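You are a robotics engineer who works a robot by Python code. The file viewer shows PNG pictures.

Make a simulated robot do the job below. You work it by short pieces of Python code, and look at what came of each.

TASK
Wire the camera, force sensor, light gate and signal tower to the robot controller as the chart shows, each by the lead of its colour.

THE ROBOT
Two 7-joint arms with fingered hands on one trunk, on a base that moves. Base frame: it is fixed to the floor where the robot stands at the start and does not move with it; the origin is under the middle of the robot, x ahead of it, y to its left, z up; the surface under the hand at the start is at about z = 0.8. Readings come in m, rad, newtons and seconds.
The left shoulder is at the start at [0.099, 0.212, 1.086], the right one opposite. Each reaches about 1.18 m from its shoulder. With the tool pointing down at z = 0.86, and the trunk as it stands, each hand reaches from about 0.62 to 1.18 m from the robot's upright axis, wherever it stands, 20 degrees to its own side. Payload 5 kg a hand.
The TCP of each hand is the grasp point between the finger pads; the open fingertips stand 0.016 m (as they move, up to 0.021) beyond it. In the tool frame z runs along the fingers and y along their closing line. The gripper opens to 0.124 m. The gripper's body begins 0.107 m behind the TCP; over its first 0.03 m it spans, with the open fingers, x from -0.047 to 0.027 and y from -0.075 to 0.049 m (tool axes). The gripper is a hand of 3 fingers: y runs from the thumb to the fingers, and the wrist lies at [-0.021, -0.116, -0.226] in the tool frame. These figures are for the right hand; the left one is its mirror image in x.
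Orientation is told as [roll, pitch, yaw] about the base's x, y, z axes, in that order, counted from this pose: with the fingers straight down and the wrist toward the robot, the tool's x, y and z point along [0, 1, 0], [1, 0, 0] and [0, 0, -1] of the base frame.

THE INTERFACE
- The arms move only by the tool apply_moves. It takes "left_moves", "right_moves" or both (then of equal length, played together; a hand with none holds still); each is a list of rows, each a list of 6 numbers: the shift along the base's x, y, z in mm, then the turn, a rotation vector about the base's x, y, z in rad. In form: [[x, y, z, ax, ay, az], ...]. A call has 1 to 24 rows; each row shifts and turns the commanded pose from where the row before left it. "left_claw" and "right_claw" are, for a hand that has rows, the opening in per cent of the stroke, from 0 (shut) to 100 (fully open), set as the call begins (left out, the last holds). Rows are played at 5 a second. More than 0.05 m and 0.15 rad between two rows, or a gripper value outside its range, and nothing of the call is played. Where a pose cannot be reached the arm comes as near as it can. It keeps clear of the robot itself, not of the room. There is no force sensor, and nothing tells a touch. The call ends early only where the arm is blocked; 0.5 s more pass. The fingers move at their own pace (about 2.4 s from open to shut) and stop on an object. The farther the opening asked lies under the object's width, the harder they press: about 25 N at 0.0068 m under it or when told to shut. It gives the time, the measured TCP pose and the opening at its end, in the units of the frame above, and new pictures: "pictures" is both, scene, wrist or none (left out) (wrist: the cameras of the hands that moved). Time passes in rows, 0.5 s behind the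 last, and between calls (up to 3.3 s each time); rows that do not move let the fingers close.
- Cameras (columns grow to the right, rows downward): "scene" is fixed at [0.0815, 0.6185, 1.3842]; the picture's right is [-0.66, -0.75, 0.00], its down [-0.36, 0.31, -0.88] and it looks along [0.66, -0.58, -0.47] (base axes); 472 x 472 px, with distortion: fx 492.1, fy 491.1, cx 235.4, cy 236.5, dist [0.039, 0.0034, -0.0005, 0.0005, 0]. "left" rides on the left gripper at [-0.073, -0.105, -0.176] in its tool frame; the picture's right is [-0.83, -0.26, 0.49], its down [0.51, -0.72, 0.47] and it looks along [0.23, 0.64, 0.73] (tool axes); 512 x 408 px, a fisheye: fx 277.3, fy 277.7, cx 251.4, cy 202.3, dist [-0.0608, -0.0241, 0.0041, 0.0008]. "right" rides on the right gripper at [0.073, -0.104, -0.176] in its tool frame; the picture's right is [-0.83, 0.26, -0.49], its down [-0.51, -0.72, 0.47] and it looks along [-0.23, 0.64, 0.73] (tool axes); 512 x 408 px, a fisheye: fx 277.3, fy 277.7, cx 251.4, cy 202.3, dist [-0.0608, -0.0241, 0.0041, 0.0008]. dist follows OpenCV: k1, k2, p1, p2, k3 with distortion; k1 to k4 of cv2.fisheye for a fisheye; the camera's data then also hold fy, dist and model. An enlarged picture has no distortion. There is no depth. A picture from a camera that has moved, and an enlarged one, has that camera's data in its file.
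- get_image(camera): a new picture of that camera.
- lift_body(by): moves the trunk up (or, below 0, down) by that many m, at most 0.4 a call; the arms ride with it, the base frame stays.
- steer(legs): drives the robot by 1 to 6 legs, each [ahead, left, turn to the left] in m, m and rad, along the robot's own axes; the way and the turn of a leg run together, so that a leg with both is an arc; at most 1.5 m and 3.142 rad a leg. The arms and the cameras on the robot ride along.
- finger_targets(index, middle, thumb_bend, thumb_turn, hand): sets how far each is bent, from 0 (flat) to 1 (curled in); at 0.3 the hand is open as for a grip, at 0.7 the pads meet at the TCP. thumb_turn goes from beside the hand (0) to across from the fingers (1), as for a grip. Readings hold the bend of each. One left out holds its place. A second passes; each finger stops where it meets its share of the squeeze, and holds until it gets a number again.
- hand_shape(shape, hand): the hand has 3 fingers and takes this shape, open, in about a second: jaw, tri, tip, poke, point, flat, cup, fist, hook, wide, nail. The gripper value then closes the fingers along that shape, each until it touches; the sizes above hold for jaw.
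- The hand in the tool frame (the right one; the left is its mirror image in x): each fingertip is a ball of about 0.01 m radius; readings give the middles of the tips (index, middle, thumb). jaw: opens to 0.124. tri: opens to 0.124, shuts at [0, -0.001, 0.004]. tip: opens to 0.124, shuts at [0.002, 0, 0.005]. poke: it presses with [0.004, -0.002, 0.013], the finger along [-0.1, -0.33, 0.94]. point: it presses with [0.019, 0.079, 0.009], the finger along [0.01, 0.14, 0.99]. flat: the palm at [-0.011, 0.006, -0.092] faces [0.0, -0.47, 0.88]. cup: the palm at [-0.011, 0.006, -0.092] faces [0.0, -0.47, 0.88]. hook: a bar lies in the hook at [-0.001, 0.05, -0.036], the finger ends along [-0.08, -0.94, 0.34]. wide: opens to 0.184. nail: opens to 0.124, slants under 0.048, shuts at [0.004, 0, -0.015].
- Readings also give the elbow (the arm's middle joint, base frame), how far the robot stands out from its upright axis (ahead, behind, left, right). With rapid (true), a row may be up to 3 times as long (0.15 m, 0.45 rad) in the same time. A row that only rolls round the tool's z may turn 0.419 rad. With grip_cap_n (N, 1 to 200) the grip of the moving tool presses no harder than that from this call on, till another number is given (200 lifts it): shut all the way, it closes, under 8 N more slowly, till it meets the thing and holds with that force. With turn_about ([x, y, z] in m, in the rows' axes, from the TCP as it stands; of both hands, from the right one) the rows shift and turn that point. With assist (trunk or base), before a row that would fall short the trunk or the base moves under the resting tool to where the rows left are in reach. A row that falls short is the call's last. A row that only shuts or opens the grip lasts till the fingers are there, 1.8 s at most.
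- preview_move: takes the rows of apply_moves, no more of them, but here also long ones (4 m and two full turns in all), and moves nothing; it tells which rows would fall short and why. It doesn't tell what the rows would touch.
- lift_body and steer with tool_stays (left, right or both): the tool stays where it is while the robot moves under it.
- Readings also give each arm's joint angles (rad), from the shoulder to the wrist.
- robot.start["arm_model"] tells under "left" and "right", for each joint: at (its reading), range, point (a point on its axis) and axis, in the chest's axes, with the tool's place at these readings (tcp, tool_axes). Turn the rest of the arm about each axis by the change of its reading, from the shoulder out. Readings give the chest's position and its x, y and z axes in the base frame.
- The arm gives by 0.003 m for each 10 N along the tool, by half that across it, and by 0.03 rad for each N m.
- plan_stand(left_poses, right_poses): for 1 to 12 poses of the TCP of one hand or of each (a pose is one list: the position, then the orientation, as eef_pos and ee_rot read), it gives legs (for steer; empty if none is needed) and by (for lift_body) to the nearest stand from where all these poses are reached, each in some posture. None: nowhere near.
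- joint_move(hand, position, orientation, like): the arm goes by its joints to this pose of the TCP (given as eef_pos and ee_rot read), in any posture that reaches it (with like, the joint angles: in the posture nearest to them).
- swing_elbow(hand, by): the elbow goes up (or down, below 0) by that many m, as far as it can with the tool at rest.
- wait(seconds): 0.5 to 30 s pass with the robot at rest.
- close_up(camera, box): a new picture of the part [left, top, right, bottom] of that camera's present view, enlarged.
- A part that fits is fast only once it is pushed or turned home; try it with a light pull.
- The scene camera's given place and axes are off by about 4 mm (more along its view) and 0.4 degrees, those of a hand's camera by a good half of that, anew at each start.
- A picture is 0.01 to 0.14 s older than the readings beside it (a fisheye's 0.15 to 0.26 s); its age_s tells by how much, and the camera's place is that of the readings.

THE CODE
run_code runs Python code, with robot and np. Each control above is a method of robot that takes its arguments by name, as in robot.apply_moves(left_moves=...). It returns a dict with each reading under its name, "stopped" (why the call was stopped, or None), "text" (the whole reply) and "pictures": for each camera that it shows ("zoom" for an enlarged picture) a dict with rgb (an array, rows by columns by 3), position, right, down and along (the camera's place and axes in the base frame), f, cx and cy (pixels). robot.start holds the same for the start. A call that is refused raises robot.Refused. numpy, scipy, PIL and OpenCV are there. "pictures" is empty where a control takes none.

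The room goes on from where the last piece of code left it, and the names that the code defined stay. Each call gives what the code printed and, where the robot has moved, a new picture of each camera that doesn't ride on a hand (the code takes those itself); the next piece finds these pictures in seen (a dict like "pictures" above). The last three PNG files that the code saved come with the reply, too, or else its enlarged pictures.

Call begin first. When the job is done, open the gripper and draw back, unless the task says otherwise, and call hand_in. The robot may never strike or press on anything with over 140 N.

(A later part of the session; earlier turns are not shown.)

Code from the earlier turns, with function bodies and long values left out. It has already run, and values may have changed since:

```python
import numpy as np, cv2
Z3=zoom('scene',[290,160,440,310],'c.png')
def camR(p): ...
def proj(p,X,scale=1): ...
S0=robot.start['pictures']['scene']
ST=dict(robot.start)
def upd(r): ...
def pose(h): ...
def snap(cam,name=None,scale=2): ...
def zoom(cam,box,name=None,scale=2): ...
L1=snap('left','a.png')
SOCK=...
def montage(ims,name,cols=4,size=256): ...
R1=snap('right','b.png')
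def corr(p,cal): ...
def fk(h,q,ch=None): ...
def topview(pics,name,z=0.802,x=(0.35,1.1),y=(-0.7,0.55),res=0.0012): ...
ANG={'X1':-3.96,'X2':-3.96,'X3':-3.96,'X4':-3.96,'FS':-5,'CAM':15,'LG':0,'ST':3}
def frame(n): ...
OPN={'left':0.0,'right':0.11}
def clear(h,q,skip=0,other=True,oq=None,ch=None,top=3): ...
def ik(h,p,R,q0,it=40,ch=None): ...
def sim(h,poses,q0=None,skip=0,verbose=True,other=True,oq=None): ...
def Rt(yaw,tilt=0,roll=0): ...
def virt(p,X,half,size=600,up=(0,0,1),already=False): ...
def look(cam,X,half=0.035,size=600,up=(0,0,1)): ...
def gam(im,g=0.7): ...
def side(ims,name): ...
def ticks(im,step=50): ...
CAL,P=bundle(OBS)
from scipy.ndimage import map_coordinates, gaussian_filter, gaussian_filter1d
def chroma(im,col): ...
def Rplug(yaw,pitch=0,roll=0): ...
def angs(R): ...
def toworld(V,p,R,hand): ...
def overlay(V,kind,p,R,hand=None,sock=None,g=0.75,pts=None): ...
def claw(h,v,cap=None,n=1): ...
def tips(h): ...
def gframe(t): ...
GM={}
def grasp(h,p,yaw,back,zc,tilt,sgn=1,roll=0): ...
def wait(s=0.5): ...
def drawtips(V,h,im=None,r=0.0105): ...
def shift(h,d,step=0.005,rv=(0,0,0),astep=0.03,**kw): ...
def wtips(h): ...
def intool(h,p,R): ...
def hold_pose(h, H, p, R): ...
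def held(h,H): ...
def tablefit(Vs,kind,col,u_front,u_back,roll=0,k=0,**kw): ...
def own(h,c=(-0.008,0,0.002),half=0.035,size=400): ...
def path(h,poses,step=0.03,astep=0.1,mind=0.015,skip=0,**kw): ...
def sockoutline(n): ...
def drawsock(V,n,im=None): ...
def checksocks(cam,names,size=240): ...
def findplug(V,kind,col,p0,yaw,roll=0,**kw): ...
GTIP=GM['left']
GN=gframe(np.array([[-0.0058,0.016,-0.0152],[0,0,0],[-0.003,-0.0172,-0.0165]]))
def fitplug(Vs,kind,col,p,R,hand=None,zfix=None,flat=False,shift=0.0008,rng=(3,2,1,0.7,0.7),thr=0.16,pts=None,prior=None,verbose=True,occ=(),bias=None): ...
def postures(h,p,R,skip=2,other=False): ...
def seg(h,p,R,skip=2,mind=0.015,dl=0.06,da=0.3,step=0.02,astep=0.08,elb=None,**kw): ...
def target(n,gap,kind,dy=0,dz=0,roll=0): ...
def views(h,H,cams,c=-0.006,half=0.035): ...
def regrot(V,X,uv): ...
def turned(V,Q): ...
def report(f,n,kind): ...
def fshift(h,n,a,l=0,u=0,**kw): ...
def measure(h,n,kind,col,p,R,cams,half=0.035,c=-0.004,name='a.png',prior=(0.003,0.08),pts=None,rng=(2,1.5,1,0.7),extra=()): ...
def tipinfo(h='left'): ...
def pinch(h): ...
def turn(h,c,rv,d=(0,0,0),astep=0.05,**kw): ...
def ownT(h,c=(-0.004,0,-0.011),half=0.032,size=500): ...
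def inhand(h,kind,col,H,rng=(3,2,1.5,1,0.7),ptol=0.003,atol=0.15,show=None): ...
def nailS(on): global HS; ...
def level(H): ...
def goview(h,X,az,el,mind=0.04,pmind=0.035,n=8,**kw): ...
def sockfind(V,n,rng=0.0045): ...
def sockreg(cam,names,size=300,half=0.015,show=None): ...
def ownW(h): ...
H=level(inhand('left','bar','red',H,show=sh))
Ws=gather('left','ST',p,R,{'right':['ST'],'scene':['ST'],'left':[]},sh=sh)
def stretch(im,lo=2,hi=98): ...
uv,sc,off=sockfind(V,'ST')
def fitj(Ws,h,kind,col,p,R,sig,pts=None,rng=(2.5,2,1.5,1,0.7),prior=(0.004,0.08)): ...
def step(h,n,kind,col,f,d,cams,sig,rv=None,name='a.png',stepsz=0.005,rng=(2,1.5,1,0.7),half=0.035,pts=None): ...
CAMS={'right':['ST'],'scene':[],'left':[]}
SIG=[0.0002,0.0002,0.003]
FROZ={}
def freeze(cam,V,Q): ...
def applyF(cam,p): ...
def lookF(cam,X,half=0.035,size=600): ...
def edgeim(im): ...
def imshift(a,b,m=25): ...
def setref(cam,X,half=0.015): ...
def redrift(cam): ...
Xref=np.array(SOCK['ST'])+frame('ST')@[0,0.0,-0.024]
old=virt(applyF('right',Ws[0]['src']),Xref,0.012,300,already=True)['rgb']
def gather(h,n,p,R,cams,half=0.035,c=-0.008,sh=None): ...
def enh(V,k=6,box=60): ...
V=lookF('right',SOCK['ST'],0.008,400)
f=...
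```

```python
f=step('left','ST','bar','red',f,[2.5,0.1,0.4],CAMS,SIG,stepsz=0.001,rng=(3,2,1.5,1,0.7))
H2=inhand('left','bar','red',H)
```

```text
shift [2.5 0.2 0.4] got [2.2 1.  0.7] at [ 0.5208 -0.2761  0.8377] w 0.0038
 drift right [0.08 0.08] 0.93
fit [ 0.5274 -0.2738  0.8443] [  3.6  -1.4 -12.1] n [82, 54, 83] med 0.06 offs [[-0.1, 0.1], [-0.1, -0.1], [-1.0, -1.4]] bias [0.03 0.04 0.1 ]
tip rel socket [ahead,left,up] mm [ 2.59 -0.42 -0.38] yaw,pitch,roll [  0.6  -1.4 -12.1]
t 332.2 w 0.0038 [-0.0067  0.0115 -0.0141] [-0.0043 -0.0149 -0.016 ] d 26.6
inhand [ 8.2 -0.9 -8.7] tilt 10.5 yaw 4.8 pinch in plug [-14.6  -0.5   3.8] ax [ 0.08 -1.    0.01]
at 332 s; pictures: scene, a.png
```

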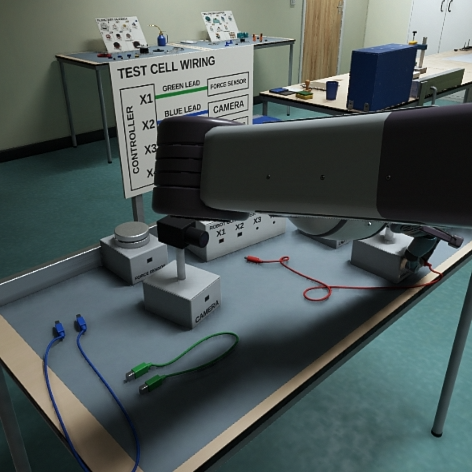

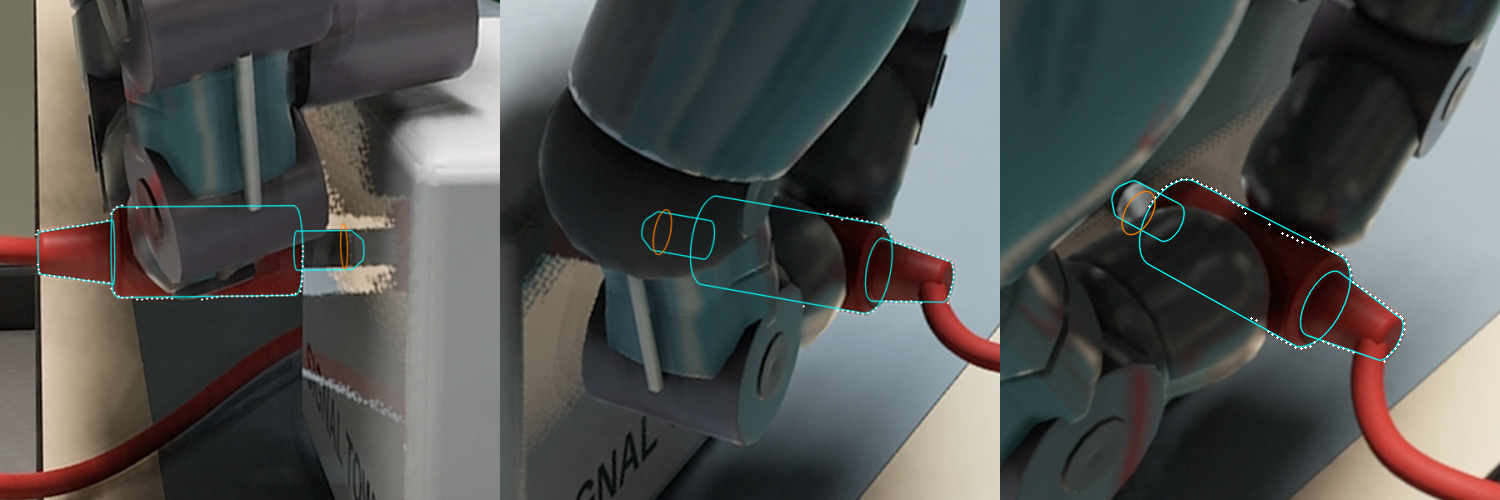

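```python
claw('left',0,cap=16)
f=step('left','ST','bar','red',f,[4,0.1,-0.2],CAMS,SIG,stepsz=0.002,rng=(4,3,2,1.5,1,0.7))
H2=inhand('left','bar','red',H2)
```

```text
shift [ 4.   0.3 -0.2] got [2.3 0.3 0.1] at [ 0.523  -0.276   0.8378] w 0.003
 drift right [0.3  0.15] 0.92
fit [ 0.5294 -0.2736  0.8442] [  5.   -1.9 -12.1] n [85, 53, 81] med 0.05 offs [[-0.1, 0.1], [-0.1, -0.1], [-1.2, -1.0]] bias [0.01 0.03 0.11]
tip rel socket [ahead,left,up] mm [ 4.57 -0.14 -0.5 ] yaw,pitch,roll [  2.   -1.9 -12.1]
t 334.0 w 0.003 [-0.0059  0.0115 -0.0137] [-0.0043 -0.0149 -0.016 ] d 26.5
inhand [ 8.2 -1.1 -8. ] tilt 10.3 yaw 3.2 pinch in plug [-14.3  -0.2   4.4] ax [ 0.05 -1.    0.01]
at 334 s; pictures: scene, a.png
```

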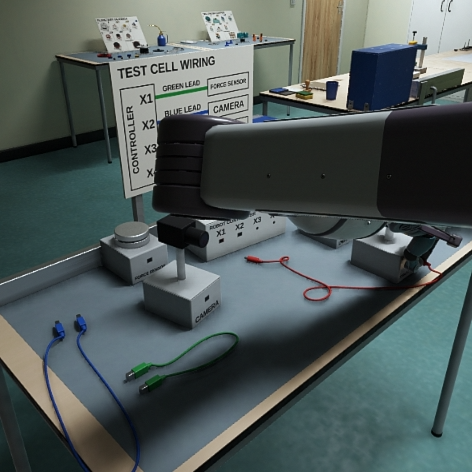

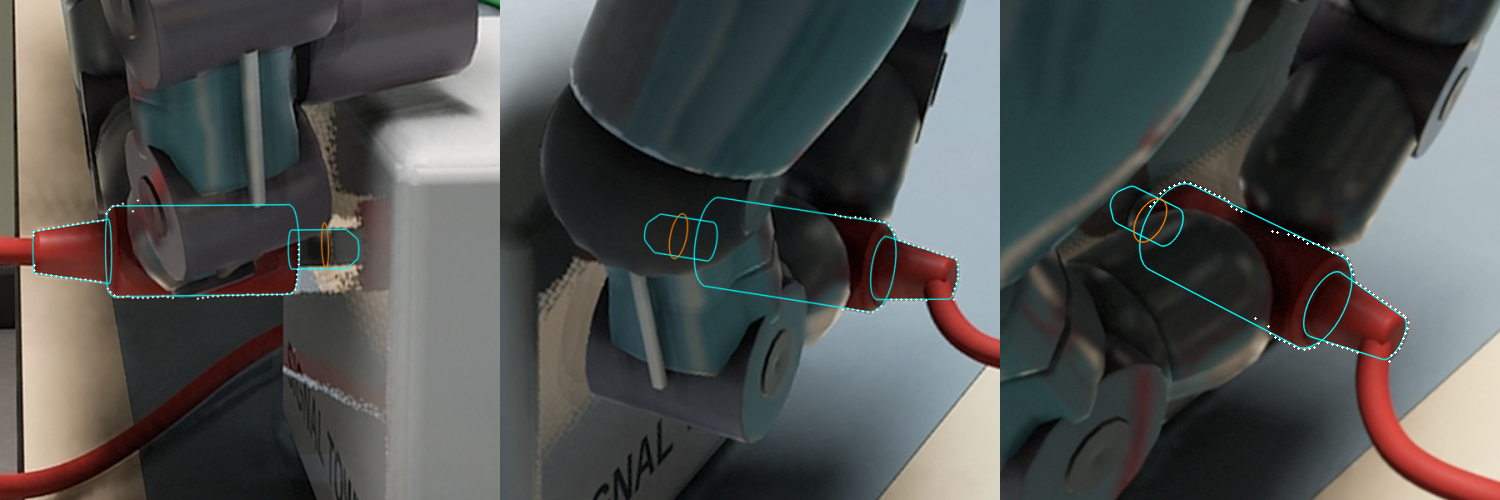

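```python
def moved(X,Zold,half=0.025,sh=None):
    a=virt(applyF('scene',Zold),X,half,300,already=True)['rgb']; b=lookF('scene',X,half,300)['rgb']; d,sc=imshift(a,b); print(' scene shift mm',(d*half*2000/300).round(2),'%.2f'%sc)
    if sh is not None: sh+=[a,b]
sh=[]; moved([0.65,-0.222,0.805],Z3,sh=sh); moved([0.532,-0.224,0.805],Z3,sh=sh); side(sh,'b.png')
f=step('left','ST','bar','red',f,[4,0.3,-0.3],CAMS,SIG,stepsz=0.002,rng=(4,3,2,1.5,1,0.7))
H2=inhand('left','bar','red',H2); moved([0.532,-0.224,0.805],Z3)
```

```text
scene shift mm [0.02 1.58] 0.75
 scene shift mm [0.16 0.16] 0.72
shift [ 4.   0.5 -0.3] got [ 3.  -0.6  0.6] at [ 0.526  -0.2766  0.8384] w 0.0036
 drift right [ 0.41 -0.23] 0.86
fit [ 0.5307 -0.2735  0.8439] [  5.9  -0.6 -12.2] n [89, 54, 83] med 0.06 offs [[-0.4, 0.3], [-0.4, -0.3], [-1.0, -2.4]] bias [ 0.04 -0.    0.12]
tip rel socket [ahead,left,up] mm [ 5.9   0.09 -0.58] yaw,pitch,roll [  2.9  -0.6 -12.2]
t 335.3 w 0.0036 [-0.0059  0.0115 -0.0137] [-0.0044 -0.0145 -0.0165] d 26.2
inhand [ 6.9 -1.3 -8.4] tilt 9.2 yaw 2.9 pinch in plug [-12.9  -0.5   4.7] ax [ 0.05 -1.    0.01]
 scene shift mm [-0.66  0.1 ] 0.68
at 335 s; pictures: scene, b.png, a.png
```

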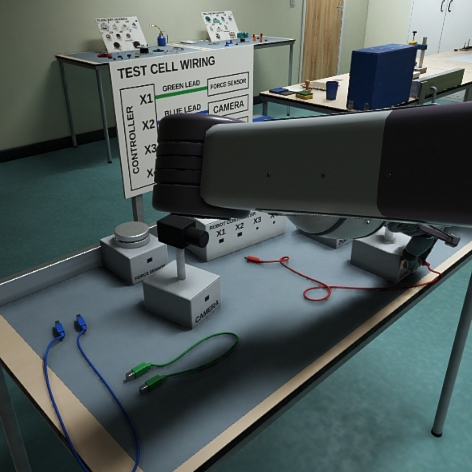

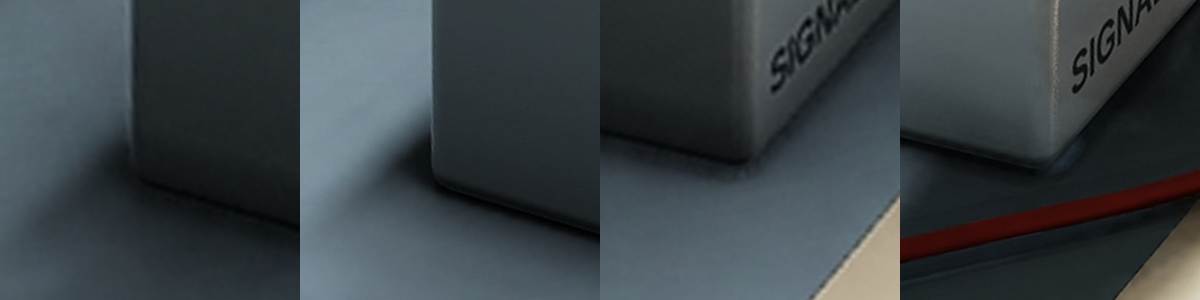

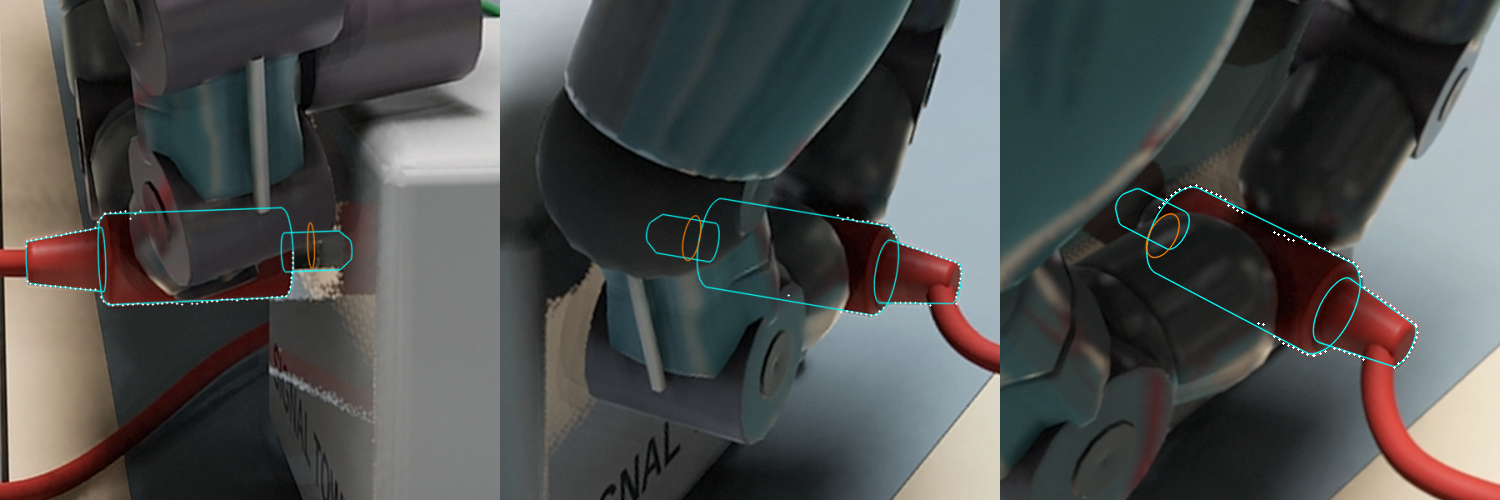

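```python
fshift('left','ST',-3.5,0,0,step=0.002); claw('left',22,cap=16); wait(0.5)
fshift('left','ST',-22,0,12,step=0.005)
def remeasure(n,kind,col,p,R,cams,name='a.png',rng=(3,2,1.5,1,0.7),half=0.035,h='left',sig=None):
    Ws=gather(h,n,p,R,cams,half=half); g=fitplug(Ws,kind,col,p,R,shift=np.repeat(sig or [0.003 if c==h else 0.0002 for c in cams],2),rng=rng,prior=(0.004,0.12)); g['e'],g['a']=report(g,n,kind); g['Ws']=Ws
    montage([drawsock(V,n,im) for V,im in zip(Ws,g['ims'])],name,len(Ws),500); return g
f=remeasure('ST','bar','red',f['p'],f['R'],['right','scene']); moved([0.532,-0.224,0.805],Z3)
```

```text
shift [-3.5 -0.2  0. ] got [-0.7  1.7 -0.6] at [ 0.5253 -0.2749  0.8378] w 0.0031
shift [-22.   -1.2  12. ] got [-20.1  -5.7   8.1] at [ 0.5045 -0.2776  0.8491] w 0.0274
 drift right [-0.72 -0.13] 0.82
fit [ 0.5306 -0.2729  0.8441] [  2.6   1.3 -12.1] n [127, 29] med 0.07 offs [[-0.3, 0.2], [-0.3, -0.2]] bias [0.06 0.09]
tip rel socket [ahead,left,up] mm [ 5.86  0.19 -0.12] yaw,pitch,roll [ -0.4   1.3 -12.1]
 scene shift mm [-0.62  0.07] 0.58
at 341 s; pictures: scene, a.png
```

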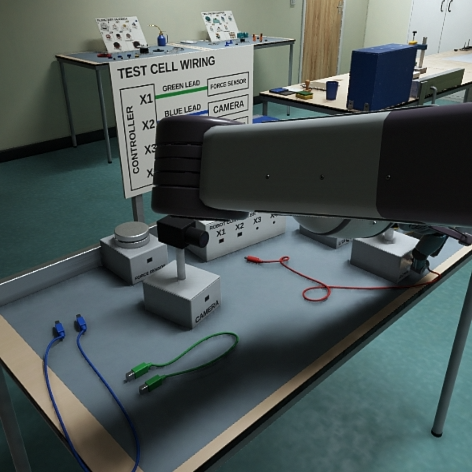

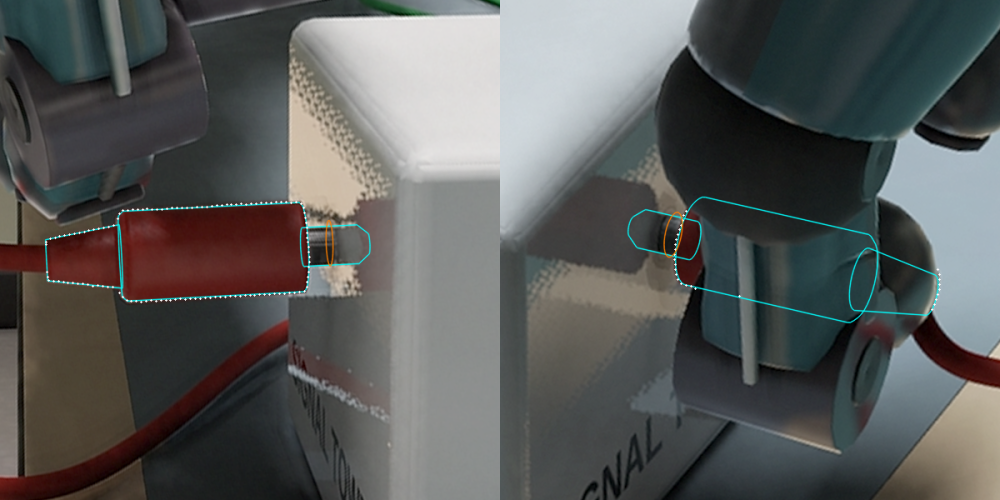

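```python
fshift('left','ST',-8,0,25,step=0.008)
upd(robot.hand_shape(shape='tip',hand='left')); claw('left',20,cap=200); nailS(False); GM['left']=GTIP; OPN['left']=0.01
pg,Rg=grasp('left',f['p'],ANG['ST'],0.027,f['p'][2]-0.0006,10)
seg('left',pg+[0,0,0.02],Rg,skip=0,mind=0.005); shift('left',[0,0,-0.02+0.002]); 
Ws=gather('left','ST',f['p'],f['R'],['right','scene','left'],c=-0.015,half=0.04)
montage([drawtips(V,'left',overlay(V,'bar',f['p'],f['R']),r=0.01) for V in Ws],'a.png',3,500); print(wtips('left')[[0,2]])
```

```text
shift [-8.  -0.4 25. ] got [-7.8  1.5 24.7] at [ 0.4967 -0.2761  0.8738] w 0.0274
left [ 0.5033 -0.2741  0.8683] [  9.9  -3.5 -84.2] w 0.0236 q [1.911, 0.159, -1.997, 1.916, 0.75, -0.627, 0.691] elb [0.5355, 0.255, 1.2626] t 346.6
  clear [(0.016, 'st', 'hand0'), (0.036, 'tower', 'hand9')]
shift [  0.   0. -18.] got [ -0.3  -2.  -16.9] at [ 0.503  -0.2761  0.8514] w 0.0236
 drift right [-0.03 -0.01] 0.75
[[ 0.5046 -0.2982  0.8483]
 [ 0.5019 -0.2539  0.8459]]
at 348 s; pictures: scene, a.png
```

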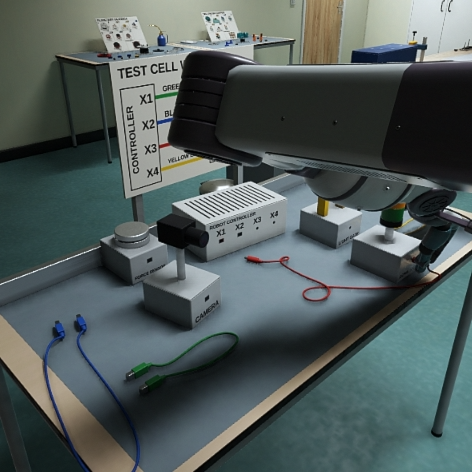

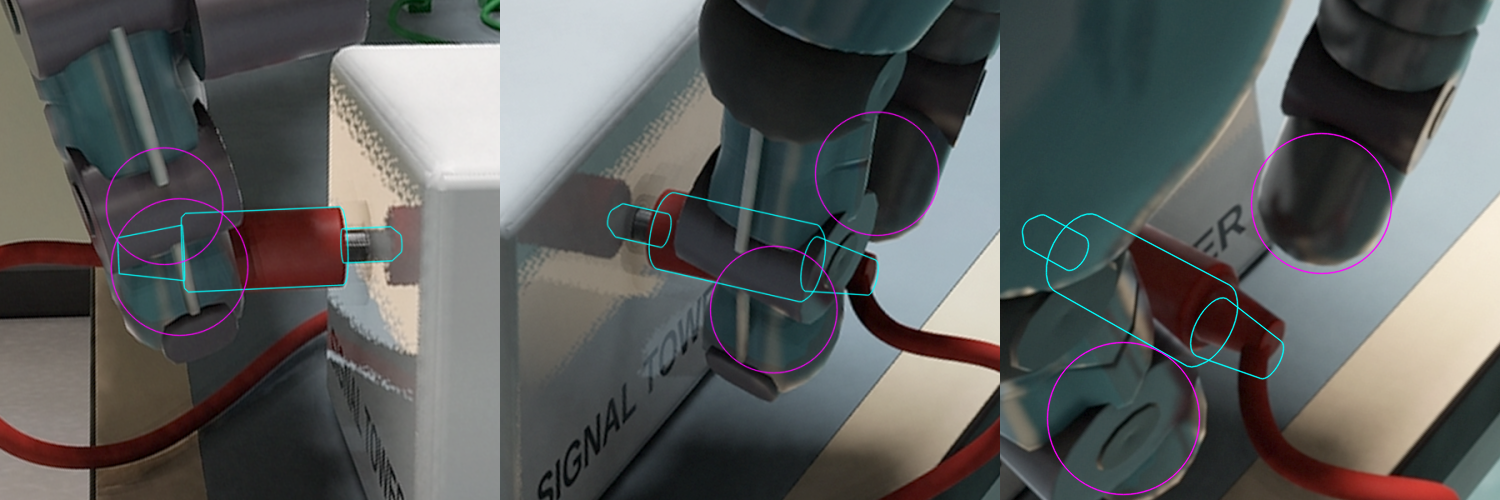

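```python
shift('left',[0,0.001,0]); claw('left',0,cap=20,n=5); wait(0.5); tipinfo()
f=remeasure('ST','bar','red',f['p'],f['R'],['right','scene'],name='b.png')
fshift('left','ST',6,0,0,step=0.002); tipinfo()
f=remeasure('ST','bar','red',f['p']+[0.002,0,0],f['R'],['right','scene']); moved([0.532,-0.224,0.805],Z3)
```

```text
shift [0. 1. 0.] got [ 1.3  2.  -0.2] at [ 0.5043 -0.2741  0.8512] w 0.0236
t 352.2 w 0.0045 [-0.0025  0.0091  0.0048] [ 0.0008 -0.0124  0.0027] d 21.9
 drift right [0.25 0.03] 0.73
fit [ 0.5306 -0.2731  0.8441] [  1.    1.5 -12.1] n [80, 71] med 0.06 offs [[-0.4, 0.2], [-0.4, -0.3]] bias [0.09 0.04]
tip rel socket [ahead,left,up] mm [ 5.79 -0.32 -0.04] yaw,pitch,roll [ -2.    1.5 -12.1]
shift [6.  0.3 0. ] got [ 1.6 -0.4  2.3] at [ 0.5037 -0.2745  0.8525] w 0.0045
t 353.6 w 0.0045 [-0.0025  0.0091  0.0048] [-0.0009 -0.0144  0.003 ] d 23.6
 drift right [1.69 0.87] 0.61
fit [ 0.5313 -0.2727  0.8445] [  2.    1.2 -12.2] n [78, 70] med 0.08 offs [[-0.6, 0.4], [-0.6, -0.4]] bias [0.09 0.04]
tip rel socket [ahead,left,up] mm [6.56 0.21 0.32] yaw,pitch,roll [ -1.    1.2 -12.2]
 scene shift mm [-1.49 -0.33] 0.58
at 354 s; pictures: scene, b.png, a.png
```

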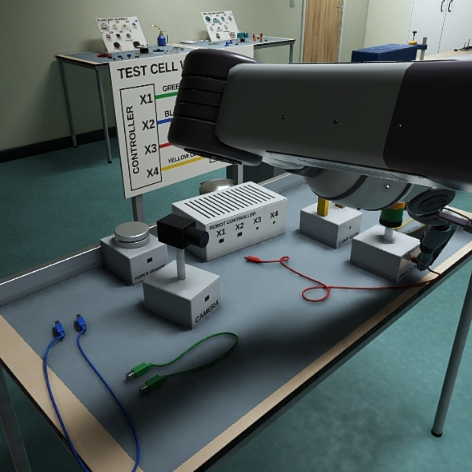

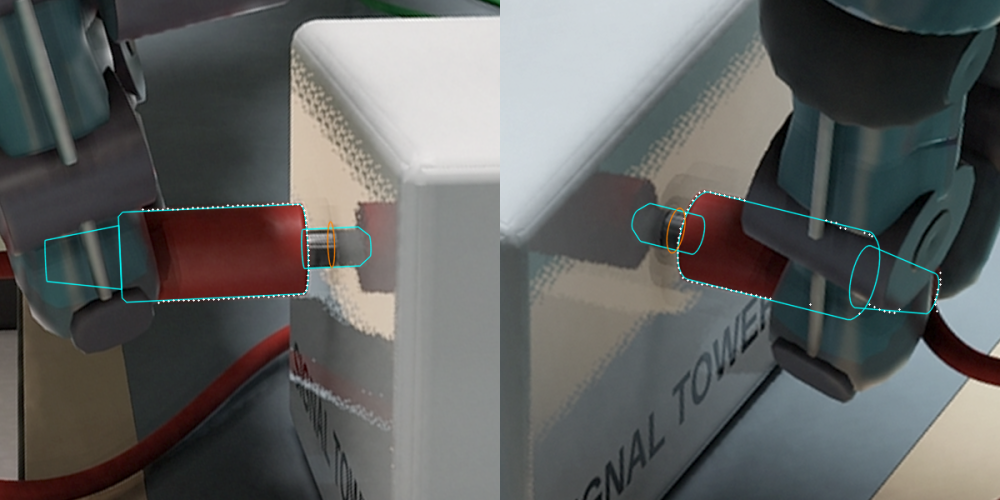

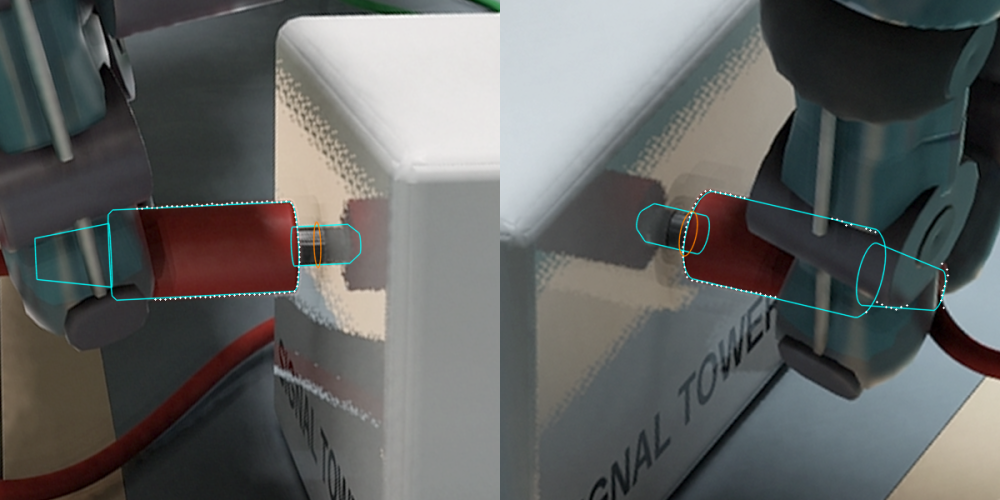

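```python
fshift('left','ST',-3.5,0,0,step=0.002)
cB=np.array([0.672,-0.292,0.850])
RB=Rt(93,8,20); print(RB)
pB=cB-RB@GM['right'][0]
_=sim('right',[(pose('right')[0]+[0,-0.03,0.05],pose('right')[1]),(pB+[0,-0.08,0.08],RB),(pB+[0,-0.02,0.05],RB),(pB,RB),(pB+[-0.008,0,0],RB)])
```

```text
shift [-3.5 -0.2  0. ] got [-0.7 -0.3 -2. ] at [ 0.503  -0.2748  0.8505] w 0.0045
[[-0.9889 -0.0016 -0.1485]
 [-0.0518  0.9409  0.3347]
 [ 0.1392  0.3387 -0.9305]]
[ 0.6626 -0.4234  0.9375] err 0.000 path (0.067, 'lg', 'hand0') end [(0.099, 'lg', 'hand0'), (0.099, 'tower', 'hand4'), (0.107, 'st', 'hand0')] q [ 1.31  1.39 -1.38  1.59 -0.08  0.85  0.65] elb [ 0.16 -0.68  1.23]
[ 0.6739 -0.3727  0.9344] err 0.000 path (0.061, 'lgp', 'hand5') end [(0.061, 'lgp', 'hand5'), (0.064, 'tower', 'hand2'), (0.069, 'lg', 'hand0')] q [ 1.66  1.07 -1.56  1.28 -0.6   1.36  1.55] elb [ 0.31 -0.61  1.22]
[ 0.6739 -0.3127  0.9044] err 0.000 path (0.024, 'st', 'hand1') end [(0.024, 'st', 'hand1'), (0.038, 'lg', 'hand1'), (0.04, 'tower', 'hand2')] q [ 1.63  1.02 -1.57  1.35 -0.62  1.25  1.57] elb [ 0.32 -0.6   1.21]
[ 0.6739 -0.2927  0.8544] err 0.000 path (0.008, 'st', 'hand1') end [(0.008, 'st', 'hand1'), (0.02, 'lg', 'hand3'), (0.023, 'lgp', 'hand9')] q [ 1.57  0.97 -1.58  1.31 -0.62  1.2   1.53] elb [ 0.33 -0.59  1.19]
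[ 0.6659 -0.2927  0.8544] err 0.000 path (-0.0, 'st', 'hand1') end [(-0.0, 'st', 'hand1'), (0.028, 'lg', 'hand3'), (0.031, 'lgp', 'hand9')] q [ 1.56  0.99 -1.59  1.34 -0.62  1.19  1.53] elb [ 0.33 -0.59  1.19]
at 355 s; pictures: scene
```

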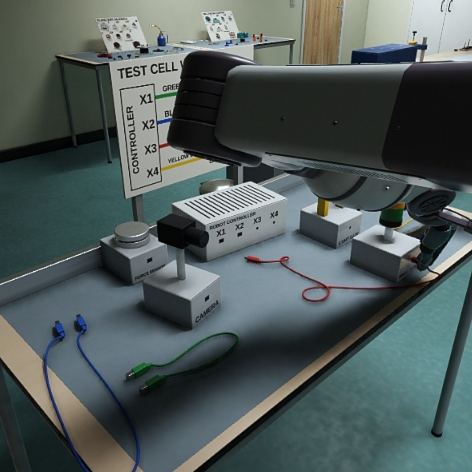

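```python
claw('left',18); 
seg('right',pose('right')[0]+[0,-0.03,0.05],pose('right')[1],skip=0,dl=0.1)
seg('right',pB+[0,-0.08,0.08],RB,skip=0,dl=0.1)
seg('right',pB+[0.003,-0.02,0.05],RB,skip=0,dl=0.1)
seg('right',pB+[0.003,0,0],RB,skip=4,dl=0.03,mind=0.012); wait()
print(wtips('right')[[0,2]])
V=look('right',cB,0.06); snap('right','b.png',1.5)
im=drawtips(V,'right',r=0.01)
Fs=frame('ST')
for yy in (-0.048,0.048):
    for xx in (0.119,0.12): 
        u=proj(V,np.array([np.array(SOCK['ST'])+Fs@[xx+0.0015,yy,zz] for zz in(-0.042,0.024)])); cv2.line(im,tuple(u[0].astype(int)),tuple(u[1].astype(int)),(255,128,0),1)
side([im],'a.png')
```

```text
right [ 0.6631 -0.4242  0.9377] [-36.7 -30.5  92.8] w 0.0074 q [1.304, 1.393, -1.361, 1.588, -0.094, 0.857, 0.661] elb [0.1593, -0.6741, 1.2303] t 357.0
  clear [(0.1, 'lg', 'hand0'), (0.1, 'tower', 'hand4')]
right [ 0.6753 -0.3721  0.9331] [  8.4 -20.1  90.2] w 0.0074 q [1.637, 1.068, -1.529, 1.281, -0.614, 1.368, 1.55] elb [0.3052, -0.6158, 1.2198] t 360.8
  clear [(0.06, 'lgp', 'hand5'), (0.064, 'tower', 'hand2')]
right [ 0.6752 -0.3117  0.9062] [  8.4 -20.   90.4] w 0.0074 q [1.6, 1.021, -1.531, 1.344, -0.637, 1.258, 1.585] elb [0.3207, -0.6015, 1.2046] t 362.2
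  clear [(0.024, 'st', 'hand1'), (0.038, 'lg', 'hand1')]
OFF by [ 1.3  0.7 -2.9]
right [ 0.6782 -0.292   0.8515] [  8.8 -19.8  90.1] w 0.0074 q [1.56, 0.967, -1.567, 1.299, -0.627, 1.21, 1.532] elb [0.3354, -0.5839, 1.1847] t 363.8
  clear [(0.019, 'lg', 'hand6'), (0.02, 'lgp', 'hand9')]
[[ 0.6734 -0.2789  0.8528]
 [ 0.676  -0.3044  0.8452]]
at 364 s; pictures: scene, b.png, a.png
```

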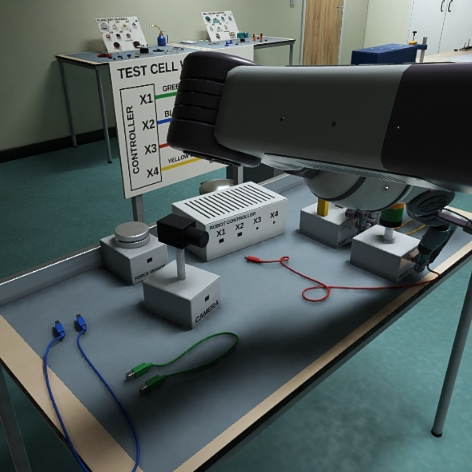

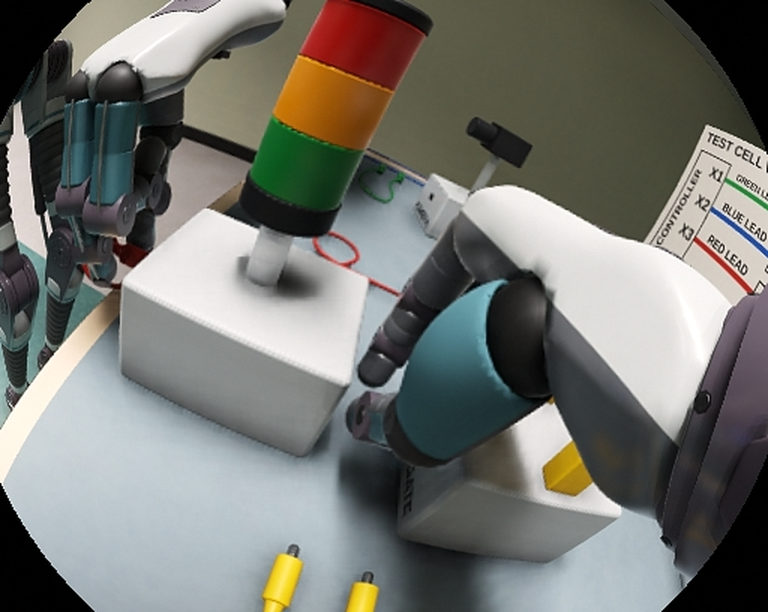

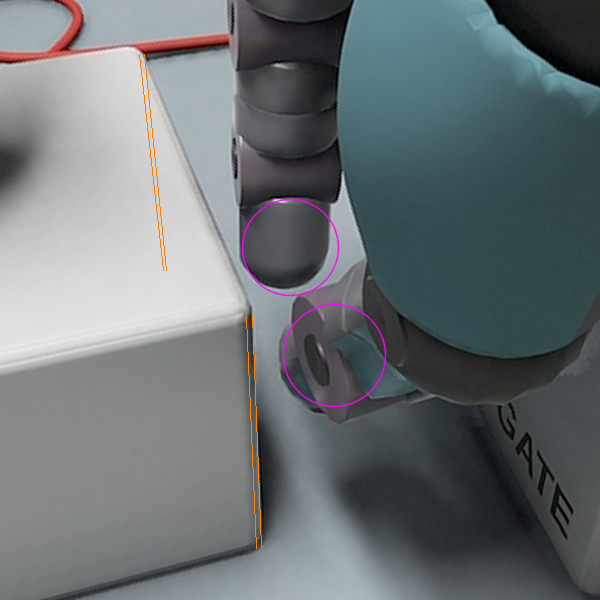

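```python
fshift('right','ST',-10.5,0,0,step=0.003); print(wtips('right')[[0,2]]); moved([0.532,-0.224,0.805],Z3)
FROZ.pop('right',None)
claw('left',0,cap=25,n=4); wait(0.5); tipinfo()
Xs=np.array(SOCK['ST'])+frame('ST')@[-0.004,0,0]
Vv=[lookF('scene',Xs,0.02,400)]
for d in (6,4):
    fshift('left','ST',d,0,0,step=0.002); tipinfo(); moved([0.532,-0.224,0.805],Z3); Vv.append(lookF('scene',Xs,0.02,400))
side([ticks(gam(V['rgb'])) for V in Vv],'a.png')
```

```text
shift [-10.5  -0.5   0. ] got [-8.6 -0.2  1.4] at [ 0.6679 -0.2926  0.8539] w 0.0049
[[ 0.6641 -0.2787  0.8529]
 [ 0.668  -0.3044  0.8453]]
 scene shift mm [-1.5  -0.35] 0.58
t 368.4 w 0.0053 [-0.0028  0.0098  0.0049] [ 0.0019 -0.0143  0.003 ] d 24.6
shift [6.  0.3 0. ] got [3.6 0.8 0. ] at [ 0.5064 -0.2736  0.8494] w 0.0053
t 369.9 w 0.0053 [-0.0028  0.0098  0.0049] [ 0.0019 -0.0143  0.003 ] d 24.6
 scene shift mm [-1.49 -0.33] 0.59
shift [4.  0.2 0. ] got [ 3.5 -1.3  0.4] at [ 0.5099 -0.2749  0.8498] w 0.0053
t 371.3 w 0.0053 [-0.0033  0.0089  0.0053] [ 0.0007 -0.0149  0.0035] d 24.2
 scene shift mm [-1.5  -0.34] 0.61
at 371 s; pictures: scene, a.png
```

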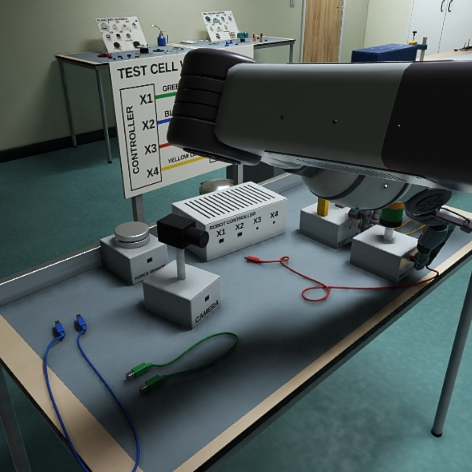

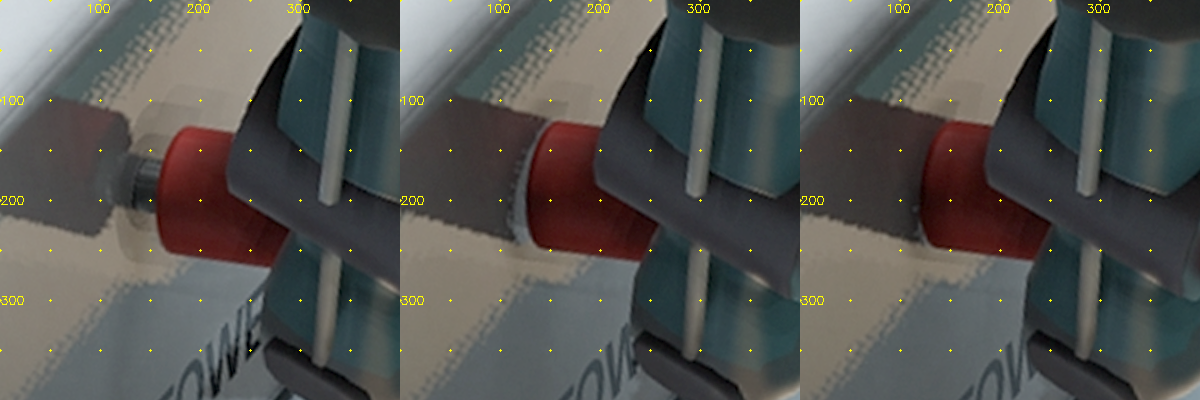

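```python
Vv=[]
fshift('left','ST',1.5,0,0,step=0.002); Vv.append(lookF('scene',Xs,0.02,400))
fshift('left','ST',-6,0,0,step=0.002); fshift('right','ST',10,0,0,step=0.003)
claw('left',0,cap=3); wait(0.5); fshift('left','ST',-2.5,0,0,step=0.001); Vv.append(lookF('scene',Xs,0.02,400))
claw('left',22,cap=200); fshift('left','ST',-10,0,30,step=0.006); Vv.append(lookF('scene',Xs,0.02,400)); moved([0.532,-0.224,0.805],Z3)
side([ticks(gam(V['rgb'])) for V in Vv],'a.png')
```

```text
shift [1.5 0.1 0. ] got [ 0.3 -0.2  0.1] at [ 0.5102 -0.2751  0.8499] w 0.0053
shift [-6.  -0.3  0. ] got [-2.1  2.   0.2] at [ 0.5081 -0.2731  0.8501] w 0.0053
shift [10.   0.5  0. ] got [ 7.2 -2.2  0.1] at [ 0.6757 -0.293   0.8531] w 0.0046
shift [-2.5 -0.1  0. ] got [-0.5  0.1  0. ] at [ 0.5093 -0.2753  0.85  ] w 0.0009
shift [-10.   -0.5  30. ] got [-10.5  -1.1  28.9] at [ 0.4986 -0.2747  0.8806] w 0.0271
 scene shift mm [-1.63 -0.33] 0.54
at 381 s; pictures: scene, a.png
```

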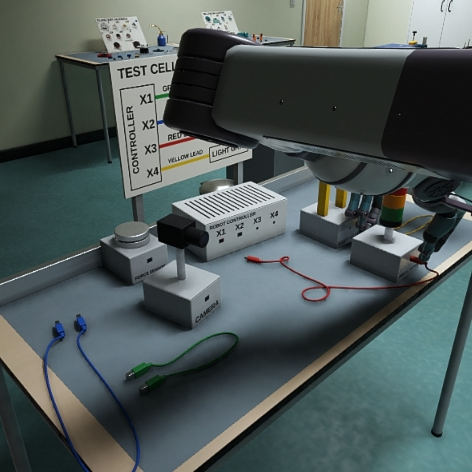

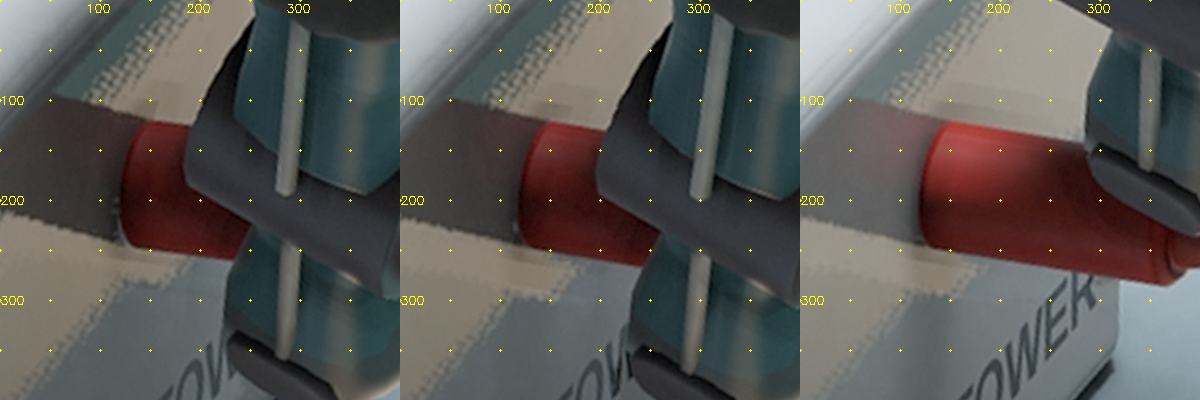

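```python
SOCK['ST']=list(np.array(SOCK['ST'])+frame('ST')@[0.0018,0,0])
seg('right',pose('right')[0]+[0.0,-0.03,0.06],pose('right')[1],skip=4,dl=0.07)
seg('right',[0.68,-0.40,1.06],pose('right')[1],skip=0,dl=0.1)
seg('left',[0.48,-0.26,0.93],pose('left')[1],skip=0,dl=0.1)
seg('left',[0.52,-0.10,0.97],Rt(-70,15),skip=0,dl=0.1,elb=1.24)
seg('left',[0.74,-0.10,0.95],Rt(-70,20),skip=0,dl=0.12,elb=1.26)
def lookW(cam,X,half=0.045,size=600):
    return lookF(cam,X,half,size) if cam=='scene' else look(cam,X,half,size)
Xr=[0.835,-0.10,0.806]; Vs=[lookW('scene',Xr),lookW('left',Xr)]
side([ticks(gam(V['rgb'])) for V in Vs],'a.png'); snap('left','b.png',1.5)
```

```text
right [ 0.6769 -0.323   0.9133] [  8.6 -19.7  90. ] w 0.0046 q [1.621, 1.031, -1.538, 1.335, -0.635, 1.278, 1.59] elb [0.3186, -0.6034, 1.2083] t 382.6
  clear [(0.045, 'tower', 'hand4'), (0.052, 'lgp', 'hand8')]
right [ 0.679  -0.4005  1.0607] [  8.6 -19.7  90. ] w 0.0046 q [1.796, 1.121, -1.487, 1.302, -0.62, 1.499, 1.7] elb [0.2933, -0.6275, 1.262] t 385.5
  clear [(0.103, 'tower', 'hand0'), (0.128, 'lgp', 'hand0')]
left [ 0.4804 -0.2593  0.9285] [  9.9  -3.6 -84.1] w 0.0271 q [2.009, 0.197, -1.962, 2.044, 0.805, -0.677, 0.735] elb [0.5322, 0.2724, 1.3082] t 386.5
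  clear [(0.063, 'st', 'hand0'), (0.064, 'tower', 'hand9')]
left [ 0.5185 -0.1     0.9707] [ 15.    0.2 -70. ] w 0.0271 q [1.902, 0.545, -1.777, 2.265, 0.792, -1.014, 0.644] elb [0.4815, 0.4283, 1.2661] t 390.7
  clear [(0.091, 'tower', 'hand4'), (0.132, 'st', 'hand0')]
left [ 0.742  -0.1011  0.9486] [ 19.8   0.1 -70.2] w 0.0271 q [1.943, 0.457, -1.824, 1.751, 1.018, -0.728, 0.236] elb [0.501, 0.3894, 1.2804] t 393.9
  clear [(0.093, 'lgp', 'hand4'), (0.107, 'ctrl', 'hand0')]
at 394 s; pictures: scene, a.png, b.png
```

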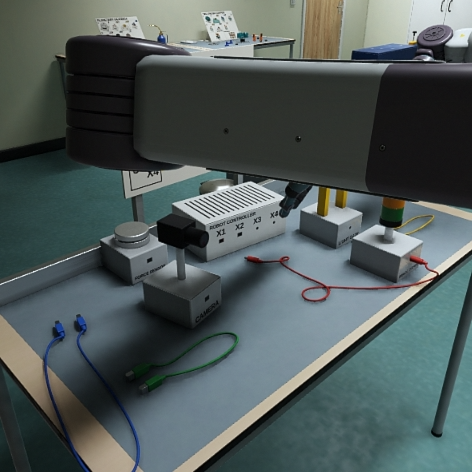

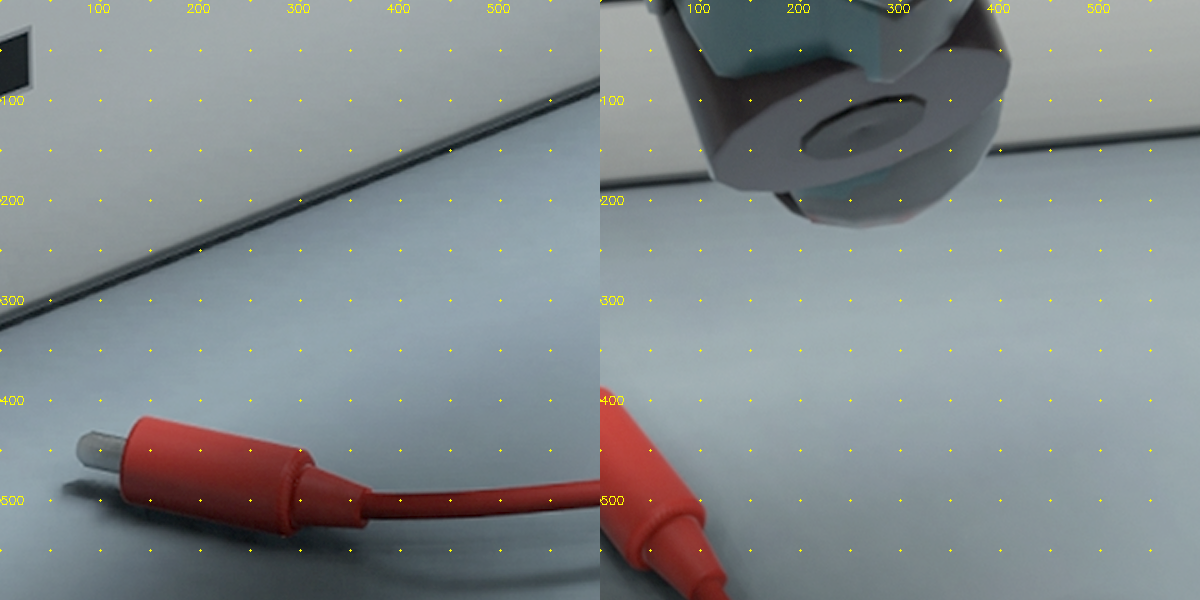

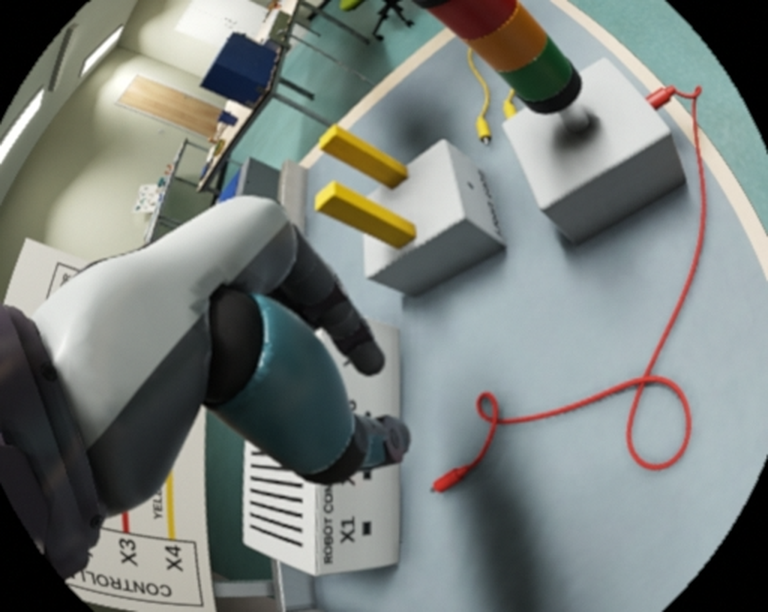

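```python
rA=tablefit(Vs[:1],'bar','red',(128,457),(368,508)); yaw=angs(rA['R'])[0]
Vs=[lookW('scene',rA['p'],0.04),lookW('left',rA['p'],0.04)]
rA=fitplug(Vs,'bar','red',rA['p'],rA['R'],zfix=0.8063,shift=np.repeat([0.0003,0.002],2))
topview([(snap('left'),-1,1)],'a.png',x=(0.6,0.9),y=(-0.25,0.1),res=0.0005)
nailS(True); GM['left']=GN
for tl in (15,25):
    pg,Rg=grasp('left',rA['p'],yaw,0.018,0.811,tl); print(tl); sim('left',[(pg+[0,0,0.03],Rg),(pg,Rg)],skip=4)
```

```text
fit [ 0.8169 -0.0499  0.8063] [23.3 -0.1 -0. ] n [123] med 0.04 offs [[0.0, 0.1]] bias [0.05]
fit [ 0.8168 -0.0499  0.8063] [23.  -0.3 -0. ] n [123, 119] med 0.04 offs [[0.1, 0.1], [-0.2, -3.6]] bias [ 0.07 -0.02]
15
[ 0.8083 -0.0545  0.8269] err 0.000 path (0.006, 'camhead', 'fore6') end [(0.006, 'camhead', 'fore6'), (0.022, 'ctrl', 'hand5'), (0.059, 'table', 'hand5')] q [ 1.77  0.45 -1.85  1.49  1.01 -0.52  0.2 ] elb [0.49 0.39 1.21]
[ 0.8083 -0.0545  0.7969] err 0.000 path (-0.014, 'camhead', 'fore6') end [(-0.014, 'camhead', 'fore6'), (0.022, 'ctrl', 'hand5'), (0.029, 'table', 'hand5')] q [ 1.73  0.44 -1.85  1.45  0.98 -0.49  0.21] elb [0.49 0.38 1.19]
25
[ 0.8105 -0.0535  0.8285] err 0.000 path (0.015, 'camhead', 'fore6') end [(0.015, 'camhead', 'fore6'), (0.027, 'ctrl', 'hand5'), (0.06, 'table', 'hand4')] q [ 1.73  0.46 -1.81  1.57  0.65 -0.61  0.39] elb [0.49 0.4  1.19]
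[ 0.8105 -0.0535  0.7985] err 0.000 path (0.003, 'camhead', 'fore6') end [(0.003, 'camhead', 'fore6'), (0.027, 'ctrl', 'hand5'), (0.03, 'table', 'hand4')] q [ 1.68  0.45 -1.81  1.53  0.61 -0.58  0.4 ] elb [0.48 0.39 1.17]
at 394 s; pictures: a.png
```

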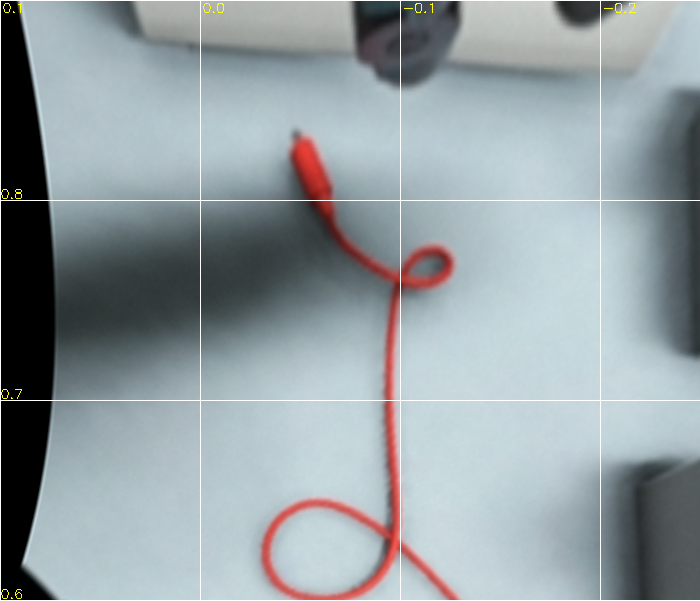

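```python
def swivel(h,q,elbz):
    q=np.array(q,float); p,R,pts,ax=fk(h,q)
    for _ in range(60):
        pc,Rc,pts,ax=fk(h,q); e=elbz-pts[3][2]
        if abs(e)<0.003: break
        J=np.vstack([np.cross(ax,pc-pts).T,0.3*ax.T]); nvec=np.linalg.svd(J)[2][-1]
        de=sum(nvec[i]*np.cross(ax[i],pts[3]-pts[i])[2] for i in range(3))
        if abs(de)<1e-3: break
        q,_=ik(h,p,R,q+nvec*np.clip(e/de,-0.12,0.12))
    return q
pg,Rg=grasp('left',rA['p'],yaw,0.018,0.811,25); q,_=ik('left',pg,Rg,ST['left_joint angles'])
for z in (1.22,1.26,1.3,1.34):
    qq=swivel('left',q,z); print(z,qq.round(2),fk('left',qq)[2][3],clear('left',qq,4))
```

```text
1.22 [ 1.82  0.41 -2.02  1.53  0.55 -0.5   0.63] [0.5038 0.3712 1.2197] [(0.006, 'camhead', 'fore6'), (0.027, 'ctrl', 'hand5'), (0.03, 'table', 'hand4')]
1.26 [ 1.92  0.35 -2.18  1.53  0.46 -0.45  0.86] [0.516  0.3489 1.2599] [(0.009, 'camhead', 'fore6'), (0.027, 'ctrl', 'hand5'), (0.03, 'table', 'hand4')]
1.3 [ 2.02  0.28 -2.34  1.53  0.32 -0.4   1.14] [0.5254 0.3178 1.2998] [(0.015, 'camhead', 'fore6'), (0.027, 'ctrl', 'hand5'), (0.03, 'table', 'hand4')]
1.34 [ 2.11  0.17 -2.51  1.53  0.11 -0.37  1.53] [0.5311 0.2736 1.3398] [(0.022, 'camhead', 'fore6'), (0.027, 'ctrl', 'hand5'), (0.03, 'table', 'hand4')]
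at 394 s; pictures: none, as the robot has not moved
```

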